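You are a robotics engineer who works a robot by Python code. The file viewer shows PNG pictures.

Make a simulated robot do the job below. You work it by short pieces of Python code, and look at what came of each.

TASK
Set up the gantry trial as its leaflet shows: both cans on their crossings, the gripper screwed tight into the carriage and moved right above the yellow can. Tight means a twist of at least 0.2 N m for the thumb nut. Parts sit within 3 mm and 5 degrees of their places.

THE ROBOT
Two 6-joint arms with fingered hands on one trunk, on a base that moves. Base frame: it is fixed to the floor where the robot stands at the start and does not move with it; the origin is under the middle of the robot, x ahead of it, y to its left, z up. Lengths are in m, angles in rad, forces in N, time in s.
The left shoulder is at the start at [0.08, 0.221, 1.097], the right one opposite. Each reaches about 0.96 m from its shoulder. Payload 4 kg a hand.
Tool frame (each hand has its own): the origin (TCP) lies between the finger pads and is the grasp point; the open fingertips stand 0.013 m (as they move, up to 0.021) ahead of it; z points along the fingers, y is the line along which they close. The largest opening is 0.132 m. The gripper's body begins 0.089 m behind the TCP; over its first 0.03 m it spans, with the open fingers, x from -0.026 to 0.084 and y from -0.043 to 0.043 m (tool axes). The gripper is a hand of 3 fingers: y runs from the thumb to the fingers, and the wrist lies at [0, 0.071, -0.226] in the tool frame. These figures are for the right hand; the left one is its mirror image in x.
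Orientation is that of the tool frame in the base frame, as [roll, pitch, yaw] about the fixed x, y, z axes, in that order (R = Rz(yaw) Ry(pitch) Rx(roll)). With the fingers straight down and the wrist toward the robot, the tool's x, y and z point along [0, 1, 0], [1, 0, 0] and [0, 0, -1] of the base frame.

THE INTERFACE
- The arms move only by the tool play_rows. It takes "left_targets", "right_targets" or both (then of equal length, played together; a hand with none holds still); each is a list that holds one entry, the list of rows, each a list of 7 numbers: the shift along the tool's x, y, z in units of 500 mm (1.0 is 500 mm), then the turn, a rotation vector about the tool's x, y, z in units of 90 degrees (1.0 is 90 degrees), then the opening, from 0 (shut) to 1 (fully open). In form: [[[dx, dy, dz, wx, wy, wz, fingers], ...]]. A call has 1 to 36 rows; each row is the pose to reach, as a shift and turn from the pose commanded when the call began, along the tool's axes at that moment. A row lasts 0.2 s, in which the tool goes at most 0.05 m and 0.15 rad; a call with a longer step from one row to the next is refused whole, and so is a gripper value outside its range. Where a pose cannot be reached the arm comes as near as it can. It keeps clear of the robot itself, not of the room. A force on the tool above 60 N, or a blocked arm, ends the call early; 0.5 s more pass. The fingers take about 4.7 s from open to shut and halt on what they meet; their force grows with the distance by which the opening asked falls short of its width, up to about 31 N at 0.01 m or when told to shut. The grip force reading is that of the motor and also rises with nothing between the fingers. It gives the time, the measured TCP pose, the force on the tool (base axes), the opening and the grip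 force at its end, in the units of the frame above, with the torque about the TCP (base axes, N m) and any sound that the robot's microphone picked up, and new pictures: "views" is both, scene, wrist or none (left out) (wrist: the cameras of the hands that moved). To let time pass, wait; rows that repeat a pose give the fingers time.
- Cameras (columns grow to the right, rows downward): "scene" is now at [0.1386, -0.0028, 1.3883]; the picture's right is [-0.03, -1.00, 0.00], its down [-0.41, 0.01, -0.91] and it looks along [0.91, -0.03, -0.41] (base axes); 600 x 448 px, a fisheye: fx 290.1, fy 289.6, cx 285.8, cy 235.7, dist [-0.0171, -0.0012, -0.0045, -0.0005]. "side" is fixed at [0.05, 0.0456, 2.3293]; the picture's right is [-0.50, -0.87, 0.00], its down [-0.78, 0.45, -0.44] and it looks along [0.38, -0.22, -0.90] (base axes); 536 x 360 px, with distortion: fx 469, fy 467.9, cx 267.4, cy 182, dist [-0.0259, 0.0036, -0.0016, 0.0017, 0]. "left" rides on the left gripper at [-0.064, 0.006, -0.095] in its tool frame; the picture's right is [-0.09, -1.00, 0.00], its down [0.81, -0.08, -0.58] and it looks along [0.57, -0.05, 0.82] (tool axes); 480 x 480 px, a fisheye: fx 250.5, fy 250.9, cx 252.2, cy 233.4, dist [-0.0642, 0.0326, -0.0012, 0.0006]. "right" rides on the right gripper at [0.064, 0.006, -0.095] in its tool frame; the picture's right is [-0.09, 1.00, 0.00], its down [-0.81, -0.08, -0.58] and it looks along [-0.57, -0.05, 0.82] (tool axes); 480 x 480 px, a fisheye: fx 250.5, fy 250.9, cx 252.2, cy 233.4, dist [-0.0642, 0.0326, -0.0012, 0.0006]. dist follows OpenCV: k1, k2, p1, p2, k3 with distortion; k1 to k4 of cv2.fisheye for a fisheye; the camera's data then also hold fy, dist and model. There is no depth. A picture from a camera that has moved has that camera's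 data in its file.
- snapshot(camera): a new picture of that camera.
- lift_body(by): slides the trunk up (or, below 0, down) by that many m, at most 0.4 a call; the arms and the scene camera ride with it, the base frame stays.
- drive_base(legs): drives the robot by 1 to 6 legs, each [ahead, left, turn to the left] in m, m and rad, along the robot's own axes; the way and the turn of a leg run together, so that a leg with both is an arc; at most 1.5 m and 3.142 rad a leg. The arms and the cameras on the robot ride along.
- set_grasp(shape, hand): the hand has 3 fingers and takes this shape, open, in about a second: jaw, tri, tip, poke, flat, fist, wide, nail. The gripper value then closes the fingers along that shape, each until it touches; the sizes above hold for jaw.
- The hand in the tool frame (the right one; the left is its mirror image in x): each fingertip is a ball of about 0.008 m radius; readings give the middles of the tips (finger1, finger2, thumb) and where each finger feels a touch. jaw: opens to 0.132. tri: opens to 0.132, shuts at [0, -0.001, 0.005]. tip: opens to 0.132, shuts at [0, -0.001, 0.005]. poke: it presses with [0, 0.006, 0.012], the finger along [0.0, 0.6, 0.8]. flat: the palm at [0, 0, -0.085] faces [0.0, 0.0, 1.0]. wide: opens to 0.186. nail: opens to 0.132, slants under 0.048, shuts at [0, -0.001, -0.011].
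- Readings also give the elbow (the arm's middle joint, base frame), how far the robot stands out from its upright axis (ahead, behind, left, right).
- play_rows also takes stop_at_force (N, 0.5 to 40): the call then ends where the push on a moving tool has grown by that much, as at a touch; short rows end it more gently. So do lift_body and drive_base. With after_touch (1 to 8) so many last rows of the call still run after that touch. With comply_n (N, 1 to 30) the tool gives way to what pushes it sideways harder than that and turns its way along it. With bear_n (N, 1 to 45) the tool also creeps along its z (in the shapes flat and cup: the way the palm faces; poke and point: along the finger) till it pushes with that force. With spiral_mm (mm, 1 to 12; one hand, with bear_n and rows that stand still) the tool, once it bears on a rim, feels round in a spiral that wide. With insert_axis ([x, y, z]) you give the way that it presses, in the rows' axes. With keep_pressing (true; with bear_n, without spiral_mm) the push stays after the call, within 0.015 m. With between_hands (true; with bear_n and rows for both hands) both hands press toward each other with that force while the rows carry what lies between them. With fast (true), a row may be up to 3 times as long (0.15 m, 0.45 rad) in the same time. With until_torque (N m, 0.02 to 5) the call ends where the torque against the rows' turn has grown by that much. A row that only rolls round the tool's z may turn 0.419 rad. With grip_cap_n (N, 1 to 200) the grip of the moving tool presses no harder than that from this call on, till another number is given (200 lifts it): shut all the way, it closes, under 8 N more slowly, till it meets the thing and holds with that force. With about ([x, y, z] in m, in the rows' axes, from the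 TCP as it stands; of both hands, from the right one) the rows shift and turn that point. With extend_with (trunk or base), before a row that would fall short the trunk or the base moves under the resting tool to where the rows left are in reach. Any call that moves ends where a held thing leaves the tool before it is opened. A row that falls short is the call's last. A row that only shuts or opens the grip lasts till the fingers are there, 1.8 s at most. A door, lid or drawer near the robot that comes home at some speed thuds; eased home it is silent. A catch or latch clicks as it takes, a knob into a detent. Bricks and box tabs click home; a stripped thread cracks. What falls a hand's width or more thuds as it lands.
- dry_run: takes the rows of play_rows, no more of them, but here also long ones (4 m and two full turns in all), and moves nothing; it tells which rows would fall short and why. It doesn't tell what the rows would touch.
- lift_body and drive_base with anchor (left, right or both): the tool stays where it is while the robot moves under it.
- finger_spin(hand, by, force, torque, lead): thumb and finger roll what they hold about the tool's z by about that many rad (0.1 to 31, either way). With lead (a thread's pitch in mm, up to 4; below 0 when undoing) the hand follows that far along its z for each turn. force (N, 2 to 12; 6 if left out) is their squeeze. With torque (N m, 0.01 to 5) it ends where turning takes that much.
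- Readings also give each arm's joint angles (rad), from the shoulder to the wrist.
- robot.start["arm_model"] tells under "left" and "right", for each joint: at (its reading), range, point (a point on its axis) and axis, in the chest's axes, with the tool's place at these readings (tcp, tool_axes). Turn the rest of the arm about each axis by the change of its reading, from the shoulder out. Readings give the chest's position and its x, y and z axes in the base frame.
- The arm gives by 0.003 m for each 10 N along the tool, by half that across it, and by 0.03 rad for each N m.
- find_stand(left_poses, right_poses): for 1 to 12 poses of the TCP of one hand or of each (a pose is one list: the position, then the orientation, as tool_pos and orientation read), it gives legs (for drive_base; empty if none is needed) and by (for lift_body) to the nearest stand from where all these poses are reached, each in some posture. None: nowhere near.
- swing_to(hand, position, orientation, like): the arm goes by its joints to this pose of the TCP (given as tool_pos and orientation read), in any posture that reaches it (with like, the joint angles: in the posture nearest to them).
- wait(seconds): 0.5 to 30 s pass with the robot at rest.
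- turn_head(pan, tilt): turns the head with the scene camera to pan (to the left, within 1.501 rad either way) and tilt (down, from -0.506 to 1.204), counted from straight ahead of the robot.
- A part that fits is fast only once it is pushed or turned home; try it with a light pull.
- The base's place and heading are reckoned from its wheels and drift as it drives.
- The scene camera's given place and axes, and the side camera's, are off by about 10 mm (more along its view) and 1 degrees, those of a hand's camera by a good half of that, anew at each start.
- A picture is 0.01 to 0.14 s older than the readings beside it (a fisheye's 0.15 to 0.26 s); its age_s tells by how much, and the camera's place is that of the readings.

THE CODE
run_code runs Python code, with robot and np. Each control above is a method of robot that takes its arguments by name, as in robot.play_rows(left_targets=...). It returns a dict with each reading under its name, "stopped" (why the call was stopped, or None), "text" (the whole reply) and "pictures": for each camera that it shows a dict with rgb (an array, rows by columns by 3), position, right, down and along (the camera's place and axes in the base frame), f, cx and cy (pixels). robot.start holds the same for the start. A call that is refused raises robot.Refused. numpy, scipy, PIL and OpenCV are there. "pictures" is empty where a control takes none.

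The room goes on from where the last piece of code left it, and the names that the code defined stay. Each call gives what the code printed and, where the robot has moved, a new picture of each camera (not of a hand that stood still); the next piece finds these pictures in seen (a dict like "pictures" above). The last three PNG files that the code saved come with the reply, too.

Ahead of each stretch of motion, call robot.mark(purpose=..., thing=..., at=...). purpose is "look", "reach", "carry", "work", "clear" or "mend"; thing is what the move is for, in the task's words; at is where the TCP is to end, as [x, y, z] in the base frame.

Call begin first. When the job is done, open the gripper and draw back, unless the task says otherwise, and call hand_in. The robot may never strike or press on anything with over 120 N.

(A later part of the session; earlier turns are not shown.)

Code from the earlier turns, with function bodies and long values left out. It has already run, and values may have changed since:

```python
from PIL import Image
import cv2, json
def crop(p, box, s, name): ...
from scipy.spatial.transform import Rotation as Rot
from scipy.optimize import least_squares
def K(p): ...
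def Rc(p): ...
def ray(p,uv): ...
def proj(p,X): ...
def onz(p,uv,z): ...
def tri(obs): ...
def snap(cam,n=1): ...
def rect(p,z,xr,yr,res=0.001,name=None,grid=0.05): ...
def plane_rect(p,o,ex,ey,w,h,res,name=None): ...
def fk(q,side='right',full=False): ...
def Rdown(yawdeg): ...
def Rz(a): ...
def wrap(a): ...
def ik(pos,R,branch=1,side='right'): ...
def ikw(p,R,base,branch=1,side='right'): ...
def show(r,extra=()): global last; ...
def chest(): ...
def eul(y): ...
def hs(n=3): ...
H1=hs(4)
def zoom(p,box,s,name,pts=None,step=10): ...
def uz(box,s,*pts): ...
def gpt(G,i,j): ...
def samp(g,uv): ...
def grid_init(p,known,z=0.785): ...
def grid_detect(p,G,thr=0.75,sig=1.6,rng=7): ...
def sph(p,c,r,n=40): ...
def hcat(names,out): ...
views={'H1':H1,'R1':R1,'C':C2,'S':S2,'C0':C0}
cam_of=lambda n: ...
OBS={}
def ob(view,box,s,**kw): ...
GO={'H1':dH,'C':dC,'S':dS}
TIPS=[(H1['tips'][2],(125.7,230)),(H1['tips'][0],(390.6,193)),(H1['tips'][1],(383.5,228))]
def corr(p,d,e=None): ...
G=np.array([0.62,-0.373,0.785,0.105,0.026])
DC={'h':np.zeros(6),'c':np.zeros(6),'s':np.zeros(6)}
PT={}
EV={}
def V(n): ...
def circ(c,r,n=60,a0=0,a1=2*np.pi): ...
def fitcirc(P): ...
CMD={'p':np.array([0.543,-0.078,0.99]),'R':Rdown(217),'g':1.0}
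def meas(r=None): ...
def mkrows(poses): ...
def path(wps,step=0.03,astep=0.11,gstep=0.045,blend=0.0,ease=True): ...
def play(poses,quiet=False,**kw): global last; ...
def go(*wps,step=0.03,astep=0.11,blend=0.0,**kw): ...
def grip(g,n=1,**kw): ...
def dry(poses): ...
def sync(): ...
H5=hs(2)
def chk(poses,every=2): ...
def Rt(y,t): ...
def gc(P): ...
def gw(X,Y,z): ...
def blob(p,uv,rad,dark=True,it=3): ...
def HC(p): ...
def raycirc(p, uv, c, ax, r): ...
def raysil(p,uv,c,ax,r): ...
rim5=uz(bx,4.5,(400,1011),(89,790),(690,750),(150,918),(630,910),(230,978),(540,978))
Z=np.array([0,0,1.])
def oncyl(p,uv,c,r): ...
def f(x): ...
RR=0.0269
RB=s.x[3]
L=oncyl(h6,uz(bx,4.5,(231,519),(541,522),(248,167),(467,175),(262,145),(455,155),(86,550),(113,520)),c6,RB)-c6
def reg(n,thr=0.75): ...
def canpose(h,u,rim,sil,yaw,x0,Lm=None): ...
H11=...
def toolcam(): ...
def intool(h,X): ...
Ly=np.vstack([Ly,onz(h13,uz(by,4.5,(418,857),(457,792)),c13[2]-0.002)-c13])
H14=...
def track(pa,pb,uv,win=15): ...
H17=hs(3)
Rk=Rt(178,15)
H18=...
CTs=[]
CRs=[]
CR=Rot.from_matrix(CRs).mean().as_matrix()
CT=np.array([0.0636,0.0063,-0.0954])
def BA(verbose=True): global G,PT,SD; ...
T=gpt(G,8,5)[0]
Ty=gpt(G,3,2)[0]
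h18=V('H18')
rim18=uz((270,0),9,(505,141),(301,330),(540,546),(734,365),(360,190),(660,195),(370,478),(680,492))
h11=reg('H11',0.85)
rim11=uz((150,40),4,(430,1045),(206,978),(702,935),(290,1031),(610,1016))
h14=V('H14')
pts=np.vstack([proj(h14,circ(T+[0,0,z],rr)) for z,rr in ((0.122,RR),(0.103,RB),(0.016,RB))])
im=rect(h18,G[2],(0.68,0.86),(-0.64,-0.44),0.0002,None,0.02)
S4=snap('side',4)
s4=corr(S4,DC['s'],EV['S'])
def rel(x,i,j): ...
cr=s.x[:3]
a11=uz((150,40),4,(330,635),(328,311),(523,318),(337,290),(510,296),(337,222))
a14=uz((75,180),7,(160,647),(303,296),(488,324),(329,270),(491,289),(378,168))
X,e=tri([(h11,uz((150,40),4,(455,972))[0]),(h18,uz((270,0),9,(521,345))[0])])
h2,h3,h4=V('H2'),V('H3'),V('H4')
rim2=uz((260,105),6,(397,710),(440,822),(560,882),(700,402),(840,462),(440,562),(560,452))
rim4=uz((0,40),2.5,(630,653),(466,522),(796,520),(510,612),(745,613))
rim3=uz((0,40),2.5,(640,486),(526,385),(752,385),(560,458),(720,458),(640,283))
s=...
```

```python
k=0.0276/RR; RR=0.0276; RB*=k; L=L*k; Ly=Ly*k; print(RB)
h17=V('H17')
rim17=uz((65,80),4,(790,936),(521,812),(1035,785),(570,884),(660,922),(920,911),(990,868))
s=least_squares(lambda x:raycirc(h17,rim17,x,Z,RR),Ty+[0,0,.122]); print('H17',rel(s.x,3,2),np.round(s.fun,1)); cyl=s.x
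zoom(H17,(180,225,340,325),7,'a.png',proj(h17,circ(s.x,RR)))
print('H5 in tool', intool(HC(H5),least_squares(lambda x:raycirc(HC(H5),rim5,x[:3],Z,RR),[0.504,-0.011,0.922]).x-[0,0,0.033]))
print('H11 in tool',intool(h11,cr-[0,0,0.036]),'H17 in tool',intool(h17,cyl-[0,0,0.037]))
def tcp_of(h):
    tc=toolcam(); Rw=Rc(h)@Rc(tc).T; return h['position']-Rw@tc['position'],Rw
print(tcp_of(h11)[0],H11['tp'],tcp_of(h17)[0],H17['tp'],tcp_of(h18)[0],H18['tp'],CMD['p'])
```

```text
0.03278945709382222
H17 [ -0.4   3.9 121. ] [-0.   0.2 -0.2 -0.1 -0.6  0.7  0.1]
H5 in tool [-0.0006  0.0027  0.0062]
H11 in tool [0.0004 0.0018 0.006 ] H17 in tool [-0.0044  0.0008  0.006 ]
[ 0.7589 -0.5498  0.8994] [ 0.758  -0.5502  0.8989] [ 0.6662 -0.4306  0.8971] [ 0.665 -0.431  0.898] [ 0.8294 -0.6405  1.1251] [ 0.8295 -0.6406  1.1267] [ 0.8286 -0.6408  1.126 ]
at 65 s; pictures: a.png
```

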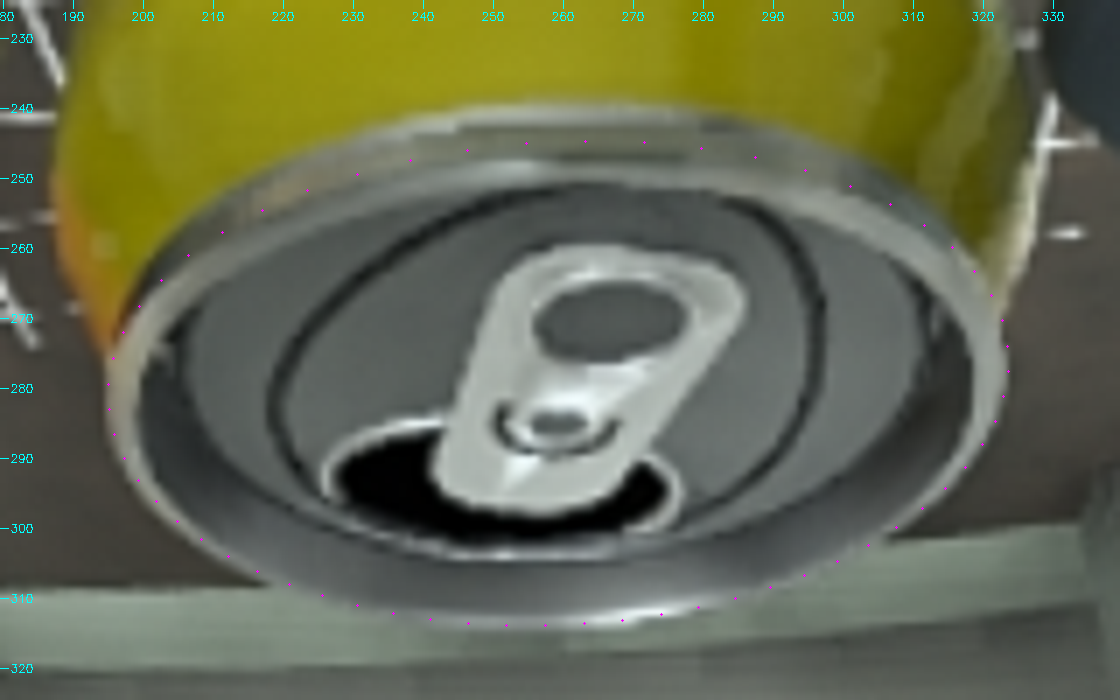

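```python
Rr=Rt(178,25); pr=np.array([cr[0],cr[1],0.894])-Rr@np.array([0,0.001,0.0045])-np.array([0.0008,0.0003,0])
ps=path([(gw(0.225,0.095,1.125),Rt(178,19),0.54),(gw(0.19,0.065,1.04),Rt(178,24),0.66),(pr+[-0.03,0.001,0.05],Rr,0.68)],0.03,0.11,blend=2)
chk(ps,2); d=robot.dry_run(right_targets=[mkrows(ps)])['text']; print(d)
robot.mark(purpose='mend',thing='red can',at=[float(v) for v in pr])
r=play(ps,quiet=True); print(r['stopped'])
if not r['stopped']:
    r=go((pr,None,0.6),step=0.012,stop_at_force=5)
    H19=hs(3); views['H19']=H19; h19=reg('H19',0.8)
    zoom(H19,(150,40,370,320),4,'a.png',proj(h19,circ(cr,RR)))
    print(intool(h19,cr-[0,0,0.036]))
```

```text
[ 0.822 -0.637  1.126] [0.49 0.86 1.13 2.63 1.44 1.13] 0.000 m 0.24 j4 [ 0.48 -0.41  1.24]
[ 0.781 -0.609  1.126] [0.49 0.7  1.42 2.64 1.54 1.09] 0.000 m 0.22 j4 [ 0.44 -0.39  1.19]
[ 0.736 -0.578  1.121] [0.48 0.54 1.68 2.65 1.62 1.06] 0.000 m 0.21 j4 [ 0.41 -0.37  1.16]
[ 0.71  -0.556  1.08 ] [0.48 0.39 1.79 2.66 1.55 1.12] 0.000 m 0.20 j4 [ 0.36 -0.34  1.12]
[ 0.701 -0.544  1.028] [0.47 0.27 1.79 2.67 1.41 1.2 ] 0.000 m 0.20 j4 [ 0.33 -0.32  1.11]
[ 0.719 -0.546  0.974] [0.46 0.27 1.63 2.65 1.26 1.3 ] 0.000 m 0.22 j4 [ 0.33 -0.32  1.1 ]
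[ 0.728 -0.548  0.948] [0.46 0.28 1.54 2.63 1.19 1.35] 0.000 m 0.23 j4 [ 0.33 -0.32  1.11]
every row is in reach
right fingertips at the last pose, as now bent (base frame): [[0.721, -0.513, 0.938], [0.742, -0.513, 0.948], [0.729, -0.583, 0.944]]
None
stopped None
time_s 70.5
right_tool_pos [0.7572, -0.5476, 0.8977]
right_orientation [-3.142, 0.433, 3.102]
right_ft_force [-0.4, -0.1, 0.0]
right_moment [0.02, 0.06, 0.02]
right_width 0.079
right_grip_force 0.1
right_fingertips [[0.0118, 0.0479, 0.0058], [-0.0119, 0.0475, 0.0052], [0.0008, -0.0488, 0.0039]]
right_joint angles [0.431, 0.349, 0.0, 1.293, 2.569, 1.056, 1.471]
chest position [0.1245, -0.0405, 1.4559]
** right joints allow a turn about the tool's z of [1.222, -0.524]
** stops so far 1, the hardest at 61 N
meas-cmd mm [-1.3  1.6 -0.4] mrad [ 0.5  3.3 -4.5]
H19 44 ev [-1.  -0.8  1.2 -0.9 -4.8  1. ] rms 0.20
[-0.0009  0.      0.0064]
at 71 s; pictures: scene, right, side, a.png
```

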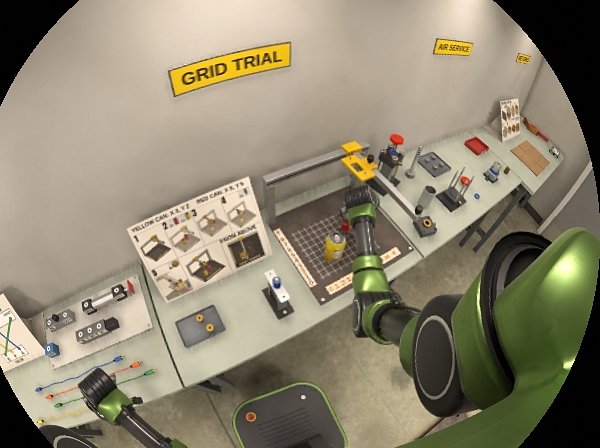

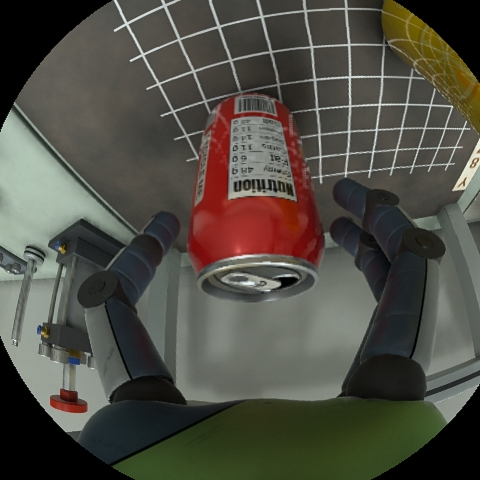

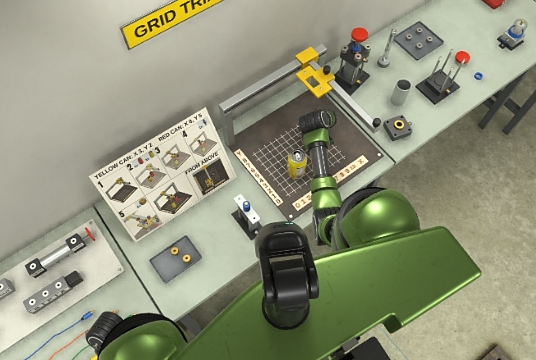

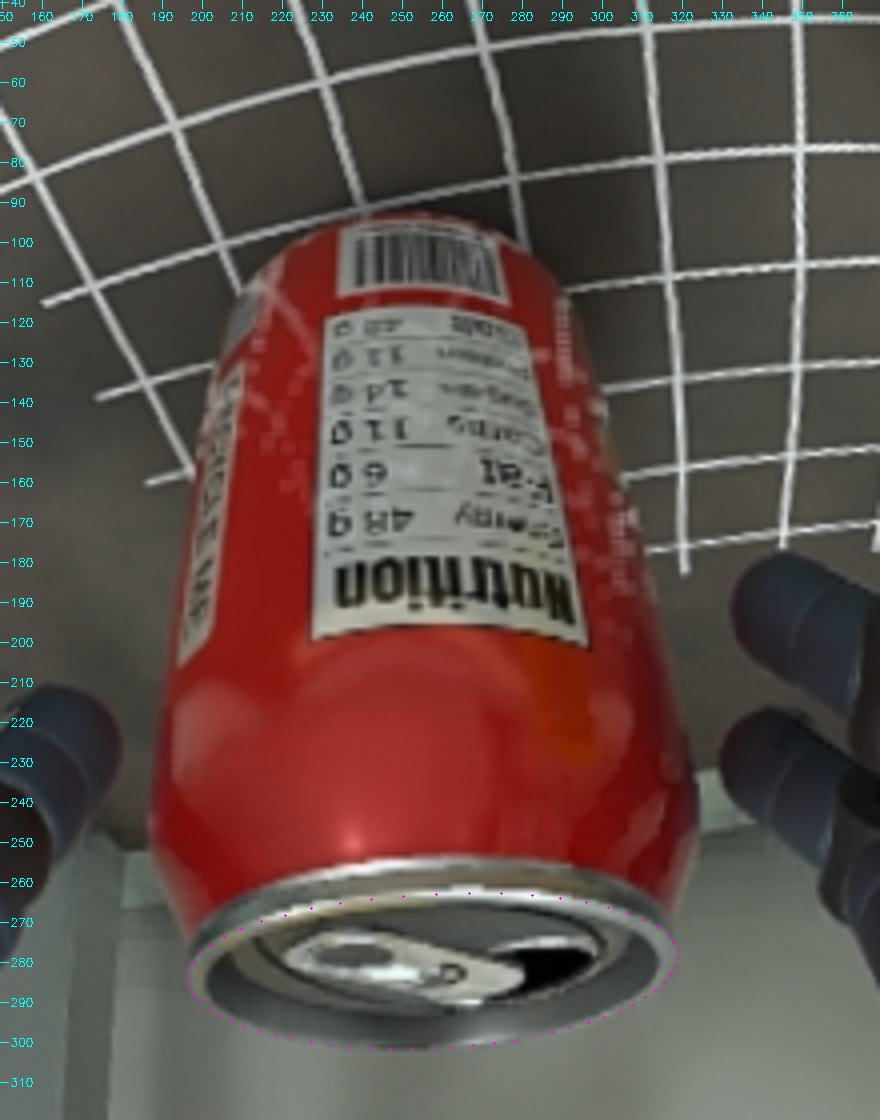

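```python
b=(150,40)
u19=uz(b,4,(311,641),(589,648),(325,318),(522,326),(336,296),(510,305),(338,229),(495,237))
Lr=oncyl(h19,u19,cr,RB)-cr
r=grip(0,grip_cap_n=12,quiet=True); print(r['right_width'])
e=(cr-T)*[1,1,0]; p=CMD['p'].copy()
r=play([(p+[0,0,0.002]-0.15*e,CMD['R'],0),(p+[0,0,0.003]-0.7*e,CMD['R'],0),(p+[0,0,0.002]-e,CMD['R'],0)])
H20=hs(3); views['H20']=H20; h20=reg('H20',0.8)
zoom(H20,(150,40,370,320),4,'a.png',np.vstack([proj(h20,circ(T+[0,0,0.124],RR)),track(H19,H20,u19)]))
```

```text
0.0578
stopped None
time_s 73.2
right_tool_pos [0.7544, -0.5481, 0.8992]
right_orientation [-3.14, 0.433, 3.103]
right_ft_force [0.2, -0.2, 0.1]
right_moment [0.02, 0.0, 0.04]
right_width 0.0578
right_grip_force 11.7
right_fingertips [[0.0118, 0.0372, 0.0051], [-0.0126, 0.038, 0.0054], [0.0005, -0.0353, 0.0036]]
right_joint angles [0.435, 0.342, 0.0, 1.309, 2.574, 1.061, 1.464]
chest position [0.1243, -0.0404, 1.4559]
** right_touch [[0.0098, 0.0319, 0.0061], [-0.0111, 0.0329, 0.0047], [-0.0006, -0.0306, 0.0043]]
** right joints allow a turn about the tool's z of [1.222, -0.524]
** stops so far 1, the hardest at 61 N
meas-cmd mm [-0.3  1.  -0.9] mrad [-1.3  3.4 -4.4]
H20 44 ev [ 1.8  1.3 -0.4 -0.3 -3.4 -0.2] rms 0.95
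at 73 s; pictures: scene, right, side, a.png
```

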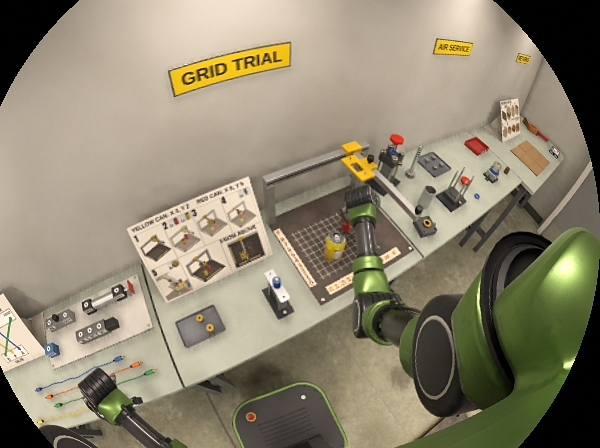

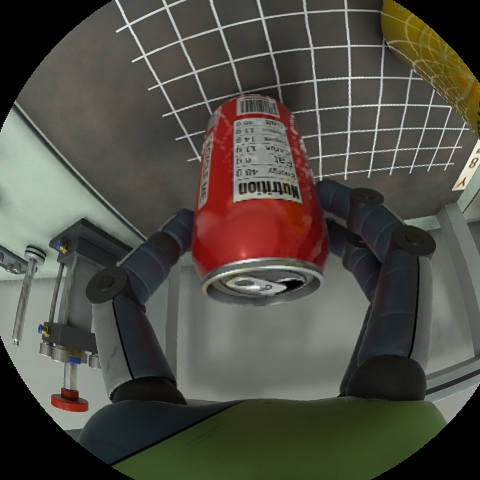

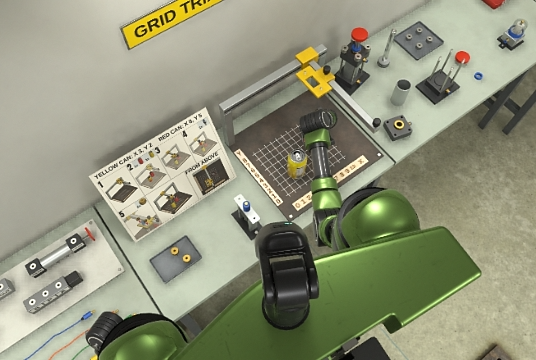

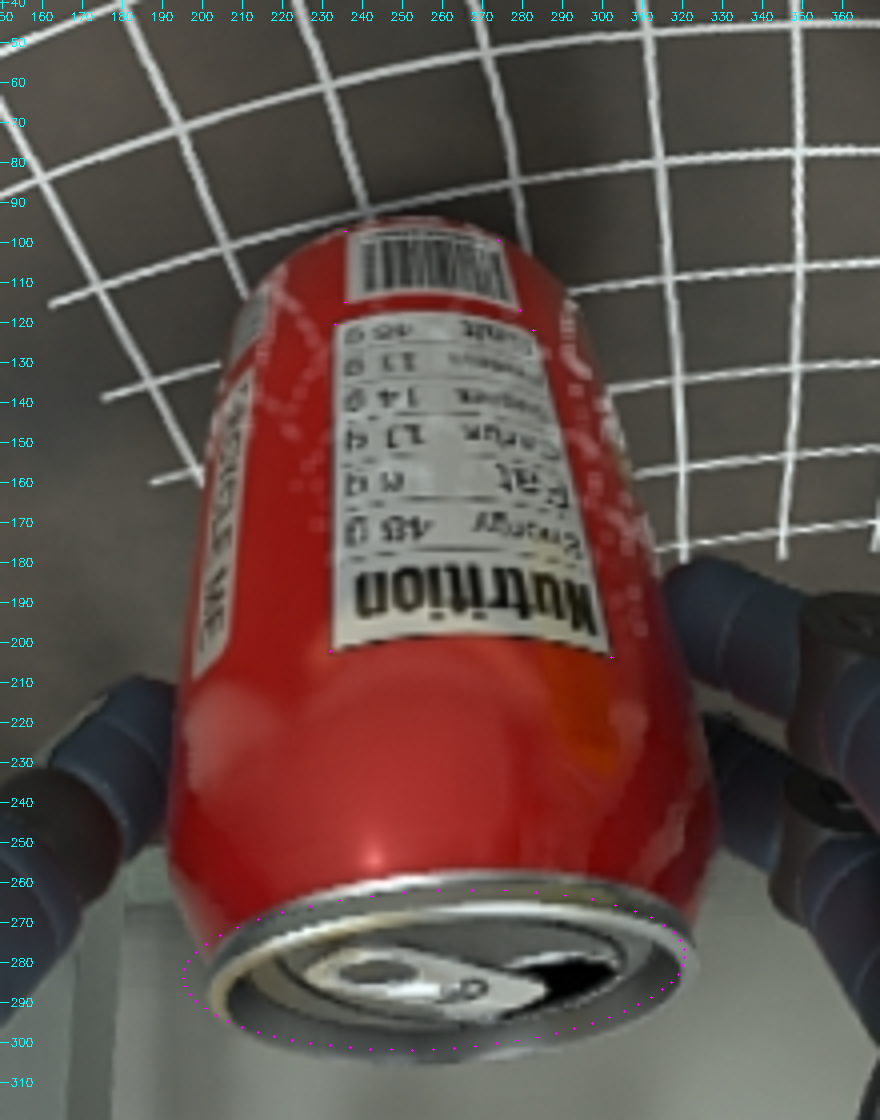

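```python
def reg(n,thr=0.78):
    p=corr(views[n],DC['h']); d=grid_detect(p,G,thr,1.1)
    for it in range(2):
        s=least_squares(lambda e:np.r_[(proj(corr(views[n],DC['h'],e),gpt(G,d[:,0],d[:,1]))-d[:,2:]).ravel()/0.25,e/np.array([.0012]*3+[.003]*3)],np.zeros(6),loss='soft_l1' if it==0 else 'linear',x_scale=0.001)
        if it==0: d=d[np.abs(s.fun[:-6].reshape(-1,2)).max(1)<3.5]
    GO[n]=d; EV[n]=s.x; print(n,len(d),'ev',np.round(s.x*1000,1),'rms %.2f'%(0.25*np.sqrt((s.fun[:-6]**2).mean()))); return V(n)
h20=reg('H20')
u20=track(H19,H20,u19)
top,ax,bot=canpose(h20,u20,uz(b,4,(440,1063),(205,1000),(700,955),(290,1050),(610,1037)),[],0,T+[0,0,.124],Lr)
print(rel(top,8,5),ax,rel(bot,8,5))
e=(0.3*top+0.7*bot-T)*[1,1,0]; print(e)
if np.linalg.norm(e)<0.004:
    p=CMD['p'].copy()
    r=play([(p-e,CMD['R'],0),(p-e+[0,0,-0.0015],CMD['R'],0),(p-e+[0,0,-0.003],CMD['R'],0),(p-e+[0,0,-0.003],CMD['R'],0)])
    H21=hs(3); views['H21']=H21; h21=reg('H21')
    u21=track(H20,H21,u20); sh=track(H20,H21,uz(b,4,(470,990)),21)-np.array(uz(b,4,(470,990))); print(sh)
    top,ax,bot=canpose(h21,u21,np.array(uz(b,4,(440,1063),(205,1000),(700,955),(290,1050),(610,1037)))+sh,[],0,T+[0,0,.124],Lr)
    print(rel(top,8,5),ax,rel(bot,8,5))
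```

```text
H20 45 ev [ 1.6  1.2 -0.7 -0.  -4.8  0.1] rms 0.19
res [-0.1  0.2  0.2 -0.1 -0.4 -0.1  0.1  0.  -0.3 -0.2  0.1 -0.3 -0.3  0.6  1.   0.2 -0.   0.  -0.  -0.5  0.8]
[ -1.8   1.6 125.4] [-0.0084  0.0135  0.9999] [-0.1  2.4  3.5]
[0.0021 0.0008 0.    ]
stopped None
time_s 74.5
right_tool_pos [0.7517, -0.5492, 0.8978]
right_orientation [-3.142, 0.433, 3.102]
right_ft_force [0.1, -0.1, 0.6]
right_moment [0.03, 0.01, -0.01]
right_width 0.0578
right_grip_force 11.5
right_fingertips [[0.0118, 0.0372, 0.0051], [-0.0126, 0.038, 0.0054], [0.0005, -0.0353, 0.0036]]
right_joint angles [0.44, 0.337, 0.0, 1.309, 2.574, 1.054, 1.463]
chest position [0.1243, -0.0404, 1.4559]
** right_touch [[0.0105, 0.0311, 0.0056], [-0.01, 0.0319, 0.0041], [-0.0011, -0.0303, 0.0038]]
** right joints allow a turn about the tool's z of [1.222, -0.524]
** stops so far 1, the hardest at 61 N
meas-cmd mm [-0.9  0.8  0.7] mrad [ 0.5  3.3 -4.5]
H21 45 ev [ 0.5  2.  -1.1  0.4 -3.  -1.6] rms 0.21
[[-0.0088  0.1383]]
res [-0.   0.   0.3 -0.   0.1  0.1 -0.2 -0.3  0.2  0.1  0.3 -0.1  0.1  0.7 -0.2 -0.5 -0.1 -0.1  0.2 -0.4  0.6]
[ -0.8  -1.8 122.2] [-0.0093  0.0088  0.9999] [ 0.3 -0.8  0.2]
at 75 s; pictures: scene, side
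```

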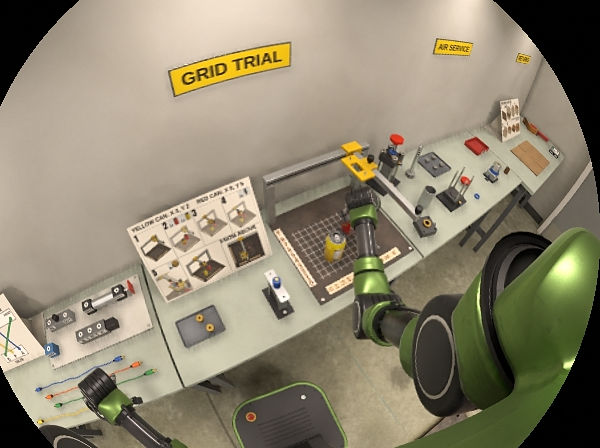

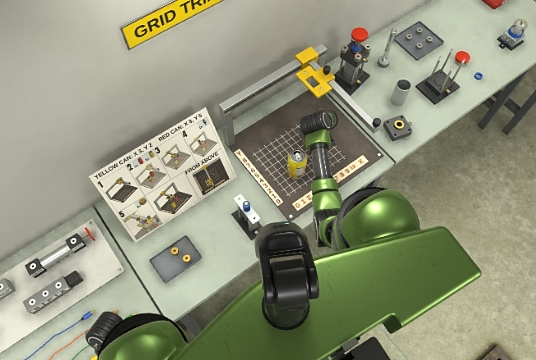

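```python
r=grip(0.64,quiet=True)
H22=hs(3); views['H22']=H22; h22=reg('H22')
u22=track(H21,H22,u21); sh2=track(H20,H22,uz(b,4,(470,990)),21)-np.array(uz(b,4,(470,990))); print(sh2)
rim22=np.array(uz(b,4,(440,1063),(205,1000),(700,955),(290,1050),(610,1037)))+sh2
top,ax,bot=canpose(h22,u22,rim22,[],0,T+[0,0,.124],Lr)
print(rel(top,8,5),ax,rel(bot,8,5))
if np.linalg.norm(((top+bot)/2-T)[:2])<0.002:
    Ry_=Rt(186,0); py=np.array([cyl[0],cyl[1],0.9])-np.array([0.0005,0.001,0])
    ps=path([(CMD['p']+[-0.03,0.001,0.055],None,0.68),(gw(0.14,0.07,0.99),Rt(182,13),0.7),(py+[0.004,0,0.075],Ry_,0.7)],0.03,0.1,blend=2)
    chk(ps,2); d=robot.dry_run(right_targets=[mkrows(ps)])['text']; print(d)
    robot.mark(purpose='mend',thing='yellow can',at=[float(v) for v in py])
    r=play(ps)
    H23=hs(3); views['H23']=H23; h23=reg('H23')
    zoom(H23,(60,100,330,300),4.5,'a.png',np.vstack([proj(h23,circ(cyl,RR)),proj(h23,circ(T+[0,0,.122],RR))]))
```

```text
H22 45 ev [ 0.5  1.9 -1.1  0.7 -2.8 -1.6] rms 0.21
[[-2.2954  0.5216]]
res [ 0.2 -0.1  0.3 -0.2  0.1 -0.  -0.6 -0.2  0.1 -0.2 -0.2 -0.2  0.2  0.4  0.1 -0.1 -0.2  0.4  0.7 -0.1 -0.1]
[  0.2  -1.6 122.3] [-0.004  -0.0003  1.    ] [ 0.2 -1.1  0.3]
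[ 0.749 -0.55   0.904] [0.44 0.33 1.34 2.58 1.07 1.45] 0.000 m 0.28 j4 [ 0.35 -0.33  1.11]
[ 0.725 -0.544  0.947] [0.45 0.28 1.54 2.63 1.2  1.34] 0.000 m 0.24 j4 [ 0.33 -0.32  1.11]
[ 0.701 -0.505  0.98 ] [0.38 0.27 1.68 2.6  1.43 1.2 ] 0.000 m 0.27 j4 [ 0.33 -0.31  1.11]
[ 0.683 -0.456  0.981] [0.27 0.28 1.69 2.52 1.61 1.12] 0.000 m 0.34 j4 [ 0.34 -0.3   1.11]
[ 0.675 -0.43   0.975] [0.21 0.29 1.66 2.48 1.67 1.09] 0.000 m 0.33 j5 [ 0.34 -0.29  1.11]
every row is in reach
right fingertips at the last pose, as now bent (base frame): [[0.658, -0.381, 0.97], [0.682, -0.379, 0.97], [0.68, -0.48, 0.971]]
stopped None
time_s 78.2
right_tool_pos [0.6736, -0.4303, 0.9751]
right_orientation [3.141, 0.001, -3.036]
right_ft_force [0.1, 0.0, -0.1]
right_moment [-0.02, 0.0, 0.01]
right_width 0.0906
right_grip_force 0.0
right_fingertips [[0.0118, 0.0541, 0.0048], [-0.0123, 0.0543, 0.0045], [-0.0005, -0.0546, 0.0041]]
right_joint angles [0.211, 0.284, 0.0, 1.676, 2.48, 1.677, 1.086]
chest position [0.1244, -0.04, 1.4559]
** right joints allow a turn about the tool's z of [0.524, -0.698]
** stops so far 1, the hardest at 61 N
meas-cmd mm [-1.5 -0.   0.1] mrad [ 0.7 -0.9  0.9]
H23 60 ev [ 1.7 -1.9  0.2  0.2 -7.1 -2.5] rms 0.16
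at 78 s; pictures: scene, right, side, a.png
```

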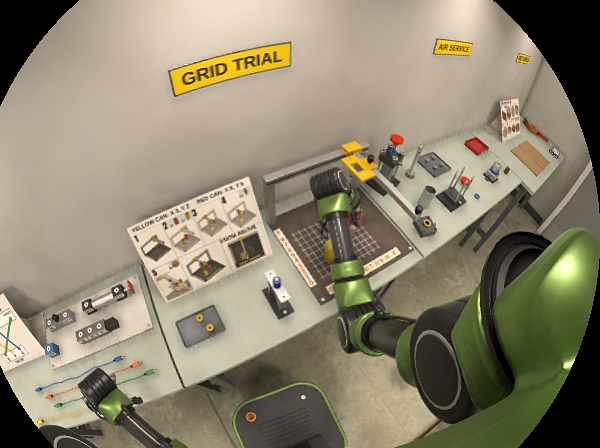

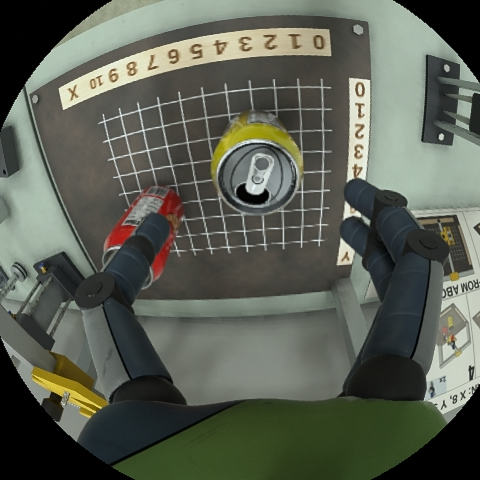

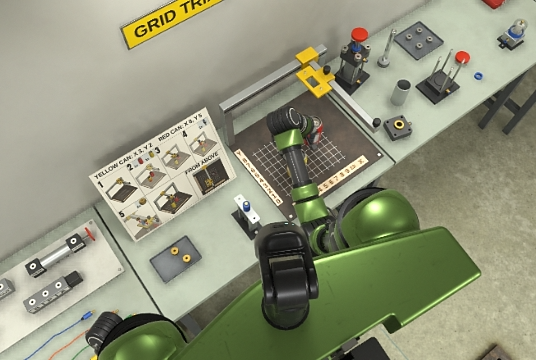

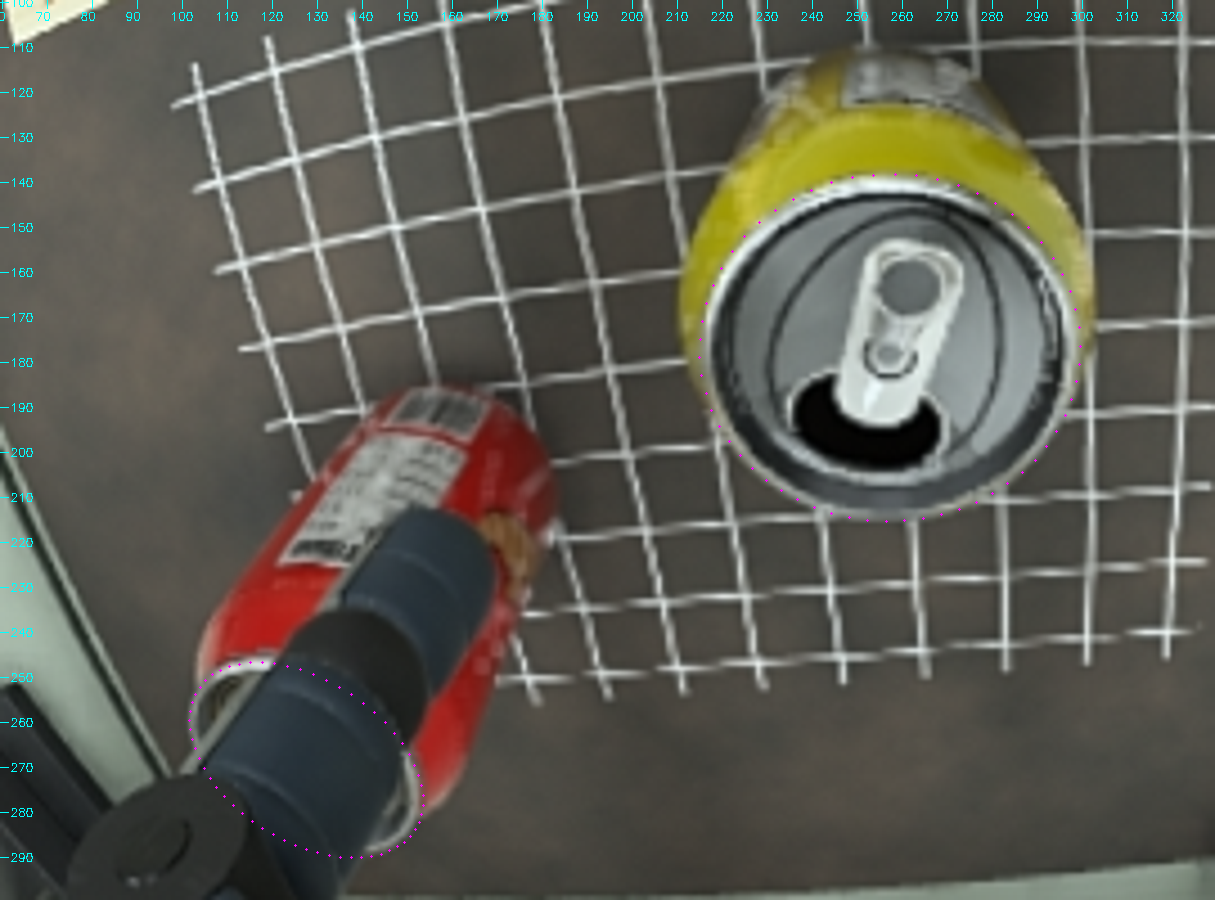

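```python
print(tcp_of(h23)[0],CMD['p'])
X,e_=tri([(h23,uz((60,100),4.5,(889,355))[0]),(h17,uz((180,225),7,(557,424))[0])]); print('rivet',rel(X,3,2),e_); rivy=X
py=np.array([cyl[0],cyl[1],0.9])-(tcp_of(h23)[0]-CMD['p'])*[1,1,0]*0.7-Ry_@np.array([0,0.0015,0])
r=go((py+[0,0,0.04],None,0.66),(py,None,0.6),step=0.012,stop_at_force=5,quiet=True); print(r['stopped'])
H24=hs(3); views['H24']=H24; h24=reg('H24'); print(intool(h24,cyl-[0,0,0.036]))
zoom(H24,(165,100,345,320),5,'a.png',proj(h24,circ(cyl,RR)))
if not r['stopped']:
    r=grip(0,grip_cap_n=12,quiet=True); print(r['right_width'])
    e=(cyl-Ty)*[1,1,0]; p=CMD['p'].copy()
    r=play([(p+[0,0,0.002]-0.15*e,CMD['R'],0),(p+[0,0,0.003]-0.7*e,CMD['R'],0),(p+[0,0,0.002]-e,CMD['R'],0)])
    H25=hs(3); views['H25']=H25; h25=reg('H25')
    zoom(H25,(165,100,345,320),5,'b.png',proj(h25,circ(Ty+[0,0,.124],RR)))
```

```text
[ 0.676  -0.4314  0.9762] [ 0.6751 -0.4303  0.975 ]
rivet [ -0.2   3.8 120.1] [array([-0.,  0.]), array([ 0.1, -0. ])]
None
H24 41 ev [0.9 0.2 1.8 0.3 2.2 1.8] rms 0.19
[ 0.0014 -0.0009  0.0084]
0.0574
stopped None
time_s 84.3
right_tool_pos [0.6684, -0.4305, 0.9012]
right_orientation [3.14, 0.001, -3.036]
right_ft_force [-0.7, 0.5, -0.5]
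right_moment [0.0, -0.01, 0.01]
right_width 0.0574
right_grip_force 12.4
right_fingertips [[0.0112, 0.0378, 0.0048], [-0.0117, 0.0365, 0.0049], [-0.0003, -0.0377, 0.004]]
right_joint angles [0.213, 0.236, 0.0, 1.527, 2.485, 1.518, 1.206]
chest position [0.1242, -0.04, 1.4559]
** right_touch [[0.0104, 0.0333, 0.0049], [-0.0099, 0.0323, 0.0048], [0.0019, -0.0309, 0.0038]]
** right joints allow a turn about the tool's z of [0.873, -0.698]
** stops so far 1, the hardest at 61 N
meas-cmd mm [ 1.1  0.3 -0.8] mrad [ 1.7 -0.8  0.9]
H25 39 ev [2.1 0.  2.  0.8 0.8 0.9] rms 0.19
at 84 s; pictures: scene, right, side, a.png, b.png
```

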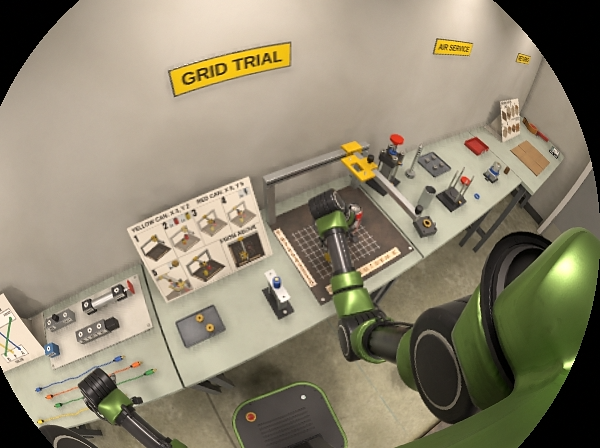

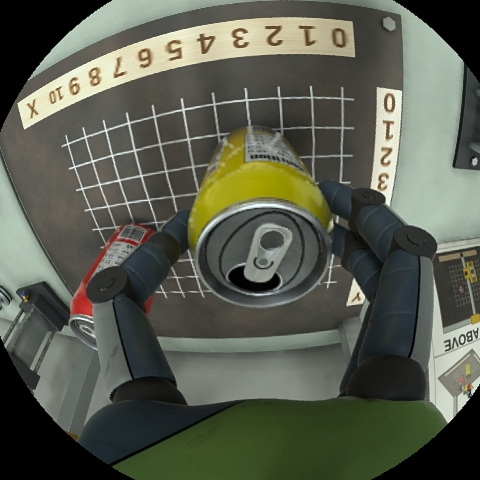

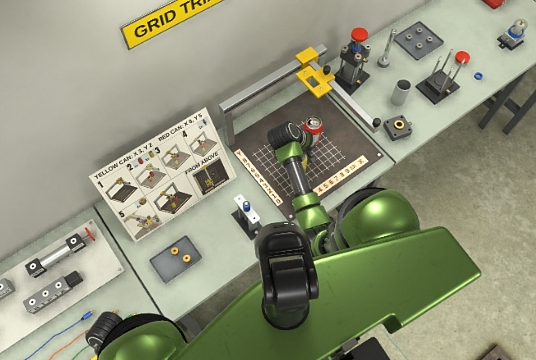

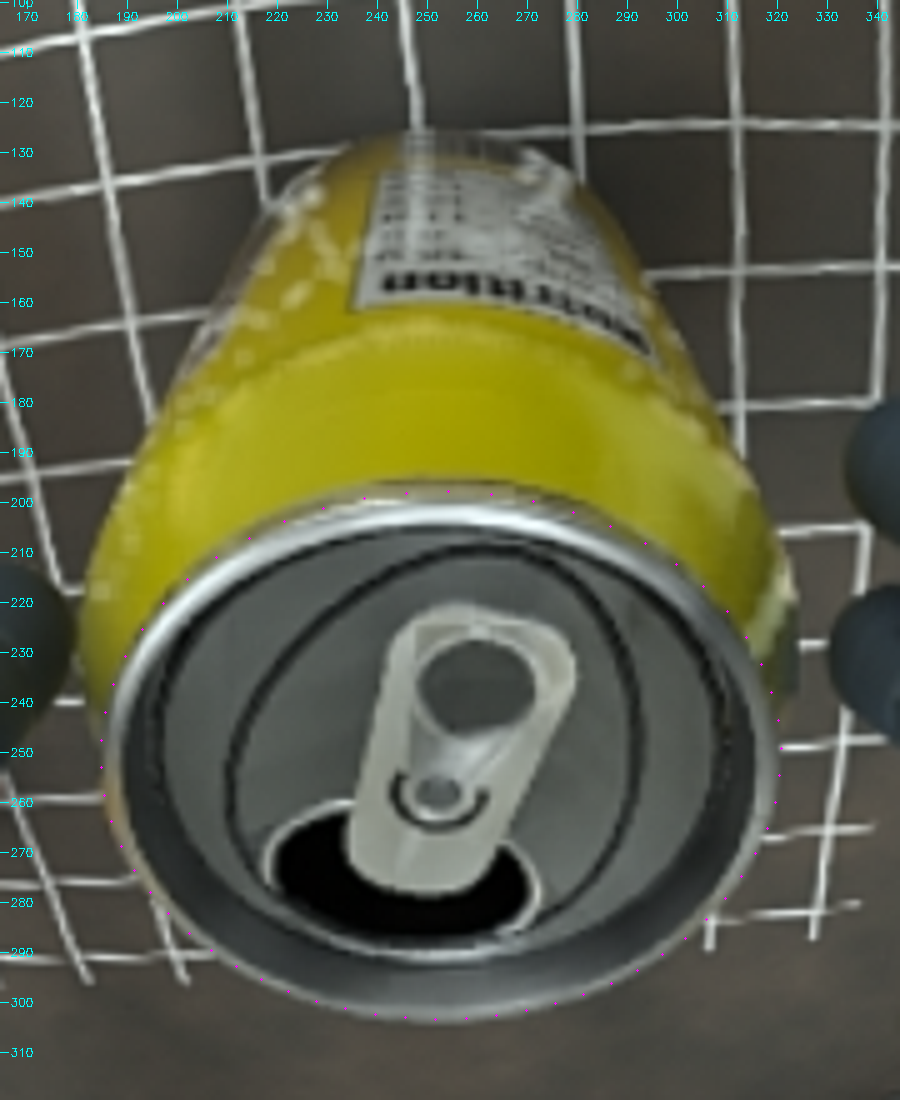

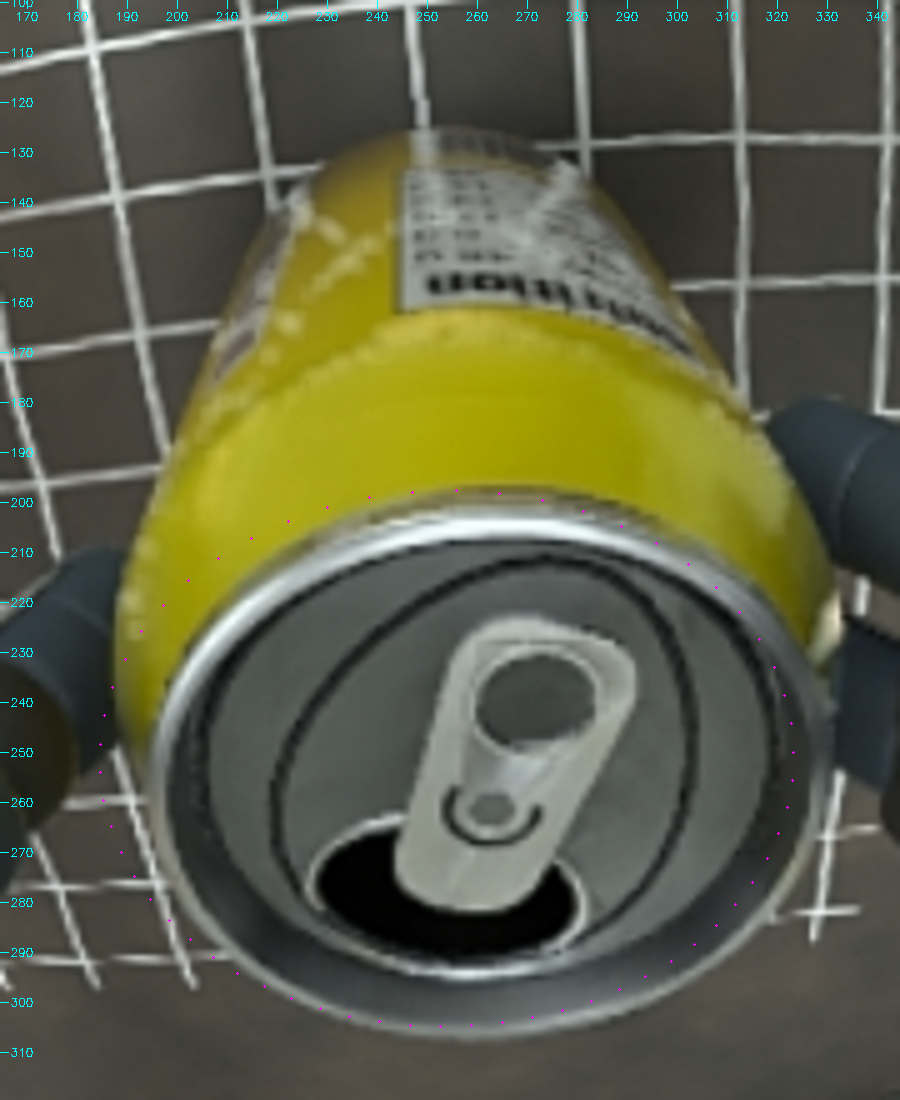

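```python
b=(165,100)
u24=uz(b,5,(351,310),(664,366),(377,175)); t24=uz(b,5,(438,793),(477,688))
Ly2=np.vstack([oncyl(h24,u24,cyl,RB),onz(h24,t24,rivy[2])])-cyl; print(Ly2)
u25=uz(b,5,(398,312),(712,371),(402,171),(490,809),(536,701))
rim25=uz(b,5,(480,1041),(149,790),(829,745),(200,915),(300,998),(660,998),(770,905))
top,ax,bot=canpose(h25,u25,rim25,[],0,Ty+[0,0,.124],Ly2); print(rel(top,3,2),ax,rel(bot,3,2))
dR=Rot.from_rotvec(0.7*np.cross(ax,Z)).as_matrix()
ref=0.25*top+0.75*bot
pT=np.r_[Ty[:2],ref[2]]-dR@(ref-CMD['p']); print(pT-CMD['p'])
if np.linalg.norm(pT-CMD['p'])<0.005:
    RT=dR@CMD['R']
    r=play([(pT,RT,0),(pT+[0,0,-0.0015],RT,0),(pT+[0,0,-0.0028],RT,0),(pT+[0,0,-0.0028],RT,0)])
    H26=hs(3); views['H26']=H26; h26=reg('H26')
    u26=track(H25,H26,u25); sh=(u26-np.array(u25))[3]; print(u26-np.array(u25))
    top,ax,bot=canpose(h26,u26,np.array(rim25)+sh,[],0,Ty+[0,0,.124],Ly2); print(rel(top,3,2),ax,rel(bot,3,2))
```

```text
[[-0.0318 -0.0081 -0.0262]
 [-0.0261  0.0198 -0.0293]
 [-0.0317 -0.0083 -0.082 ]
 [-0.0002 -0.0002 -0.0009]
 [-0.0107  0.0025 -0.0009]]
res [ 0.   0.3 -0.2  0.5  0.   0.5  0.2 -0.2 -0.1  0.3  1.5 -0.9 -1.1 -0.8  0.4  0.9 -1.1]
[ -3.6   1.1 124.4] [0.0015 0.0142 0.9999] [-1.9  0.7  2.4]
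[-0.0006 -0.003  -0.    ]
stopped None
time_s 85.2
right_tool_pos [0.6677, -0.4324, 0.8981]
right_orientation [3.13, 0.003, -3.038]
right_ft_force [-0.4, -0.2, 1.8]
right_moment [0.08, 0.01, -0.01]
right_width 0.0574
right_grip_force 12.4
right_fingertips [[0.0112, 0.0378, 0.0048], [-0.0117, 0.0365, 0.0049], [-0.0003, -0.0377, 0.004]]
right_joint angles [0.225, 0.234, 0.0, 1.524, 2.496, 1.508, 1.201]
chest position [0.1242, -0.04, 1.4559]
** right_touch [[0.0104, 0.0333, 0.0054], [-0.0096, 0.0322, 0.0045], [0.0016, -0.0298, 0.0047]]
** right joints allow a turn about the tool's z of [0.873, -0.698]
** stops so far 1, the hardest at 61 N
meas-cmd mm [ 1.1  1.4 -1.1] mrad [ 1.9 -0.7 -1.1]
H26 40 ev [ 1.3  1.5  3.   1.6  0.8 -0.2] rms 0.19
[[-0.0537 -0.1454]
 [ 2.2518  2.1618]
 [ 1.3511 -0.6059]
 [-0.0115  0.0139]
 [-0.1228  0.0585]]
res [ 1.3  0.4 -1.4 -0.7  0.2  0.7 -0.1  0.1  0.   0.7  1.5 -1.1 -0.9 -0.9  0.5  0.8 -1.2]
[ -0.8  -0.9 122.4] [ 0.0034 -0.0018  1.    ] [-1.  -1.3  0.4]
at 85 s; pictures: scene, right, side
```

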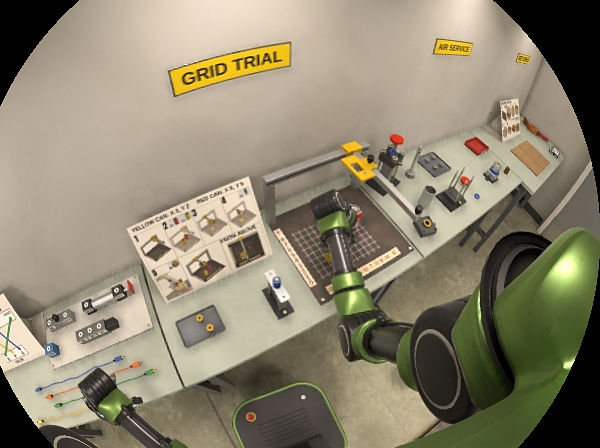

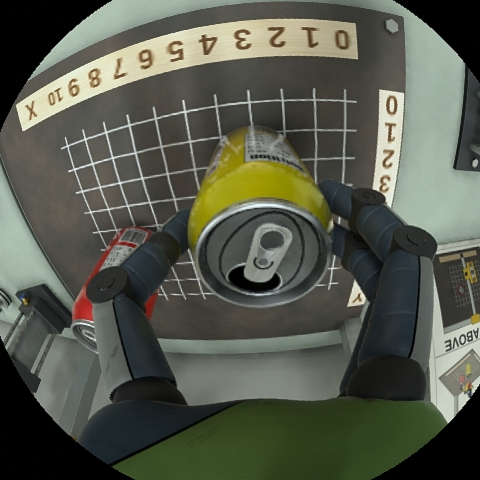

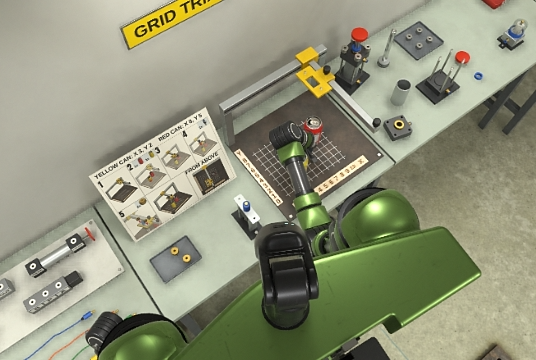

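```python
robot.mark(purpose='clear',thing='yellow can',at=[float(v) for v in CMD['p']+[0,0,0.06]])
r=grip(0.64,quiet=True)
H27=hs(3); views['H27']=H27; h27=reg('H27')
u27=track(H25,H27,u25); sh=(u27-np.array(u25))[3]; print(sh)
yv=onz(h27,u27[3],rivy[2])[0]; print('rivet',rel(yv,3,2))
s=least_squares(lambda x:raycirc(h27,np.array(rim25)+sh,x,Z,RR),Ty+[0,0,.122]); print('rim',rel(s.x,3,2))
if np.linalg.norm((yv-Ty)[:2])<0.002:
    ck=PT['ck0'].copy()
    pk=ck+[0,0,-0.009]-Rk@np.array([0,0.001,0.0045])
    ps=path([(CMD['p']+[0,0,0.06],None,0.64),((0.69,-0.46,1.115),Rt(184,7),0.53),((0.76,-0.55,1.14),Rt(181,13),0.43),(pk+[-0.008,0.0,0.045],Rk,0.34)],0.035,0.11,blend=2.5)
    d=robot.dry_run(right_targets=[mkrows(ps)])['text']; print(d)
    robot.mark(purpose='reach',thing='carriage knob',at=[float(v) for v in pk])
    r=play(ps)
    H28=hs(3); views['H28']=H28; h28=reg('H28')
    zoom(H28,(215,0,385,225),5,'a.png',np.vstack([proj(h28,circ(PT['ck0']+[0,0,-0.001],0.012,40)),proj(h28,circ(T+[0,0,.122],RR))]))
```

```text
H27 41 ev [ 1.3  0.9  1.2  1.6  1.  -0.1] rms 0.19
[-1.3388  0.8668]
rivet [  0.5  -1.7 120.1]
rim [  0.4   1.  119.2]
every row is in reach
right fingertips at the last pose, as now bent (base frame): [[0.822, -0.59, 1.11], [0.845, -0.59, 1.117], [0.83, -0.69, 1.114]]
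stopped None
time_s 90.1
right_tool_pos [0.8308, -0.6404, 1.1176]
right_orientation [3.141, 0.26, 3.108]
right_ft_force [-0.1, -0.4, -0.3]
right_moment [0.01, 0.01, -0.01]
right_width 0.0449
right_grip_force 0.0
right_fingertips [[0.0109, 0.0309, 0.0066], [-0.012, 0.0315, 0.0061], [-0.0003, -0.0311, 0.0045]]
right_joint angles [0.494, 0.888, 0.0, 1.056, 2.623, 1.407, 1.15]
chest position [0.1239, -0.0419, 1.4564]
** right joints allow a turn about the tool's z of [0.873, -0.524]
** stops so far 1, the hardest at 61 N
meas-cmd mm [-0.5 -0.7 -0.9] mrad [0.6 1.8 1.5]
H28 33 ev [-1.4  2.5 -0.1  4.3  3.3  2.2] rms 0.10
at 90 s; pictures: scene, right, side, a.png
```

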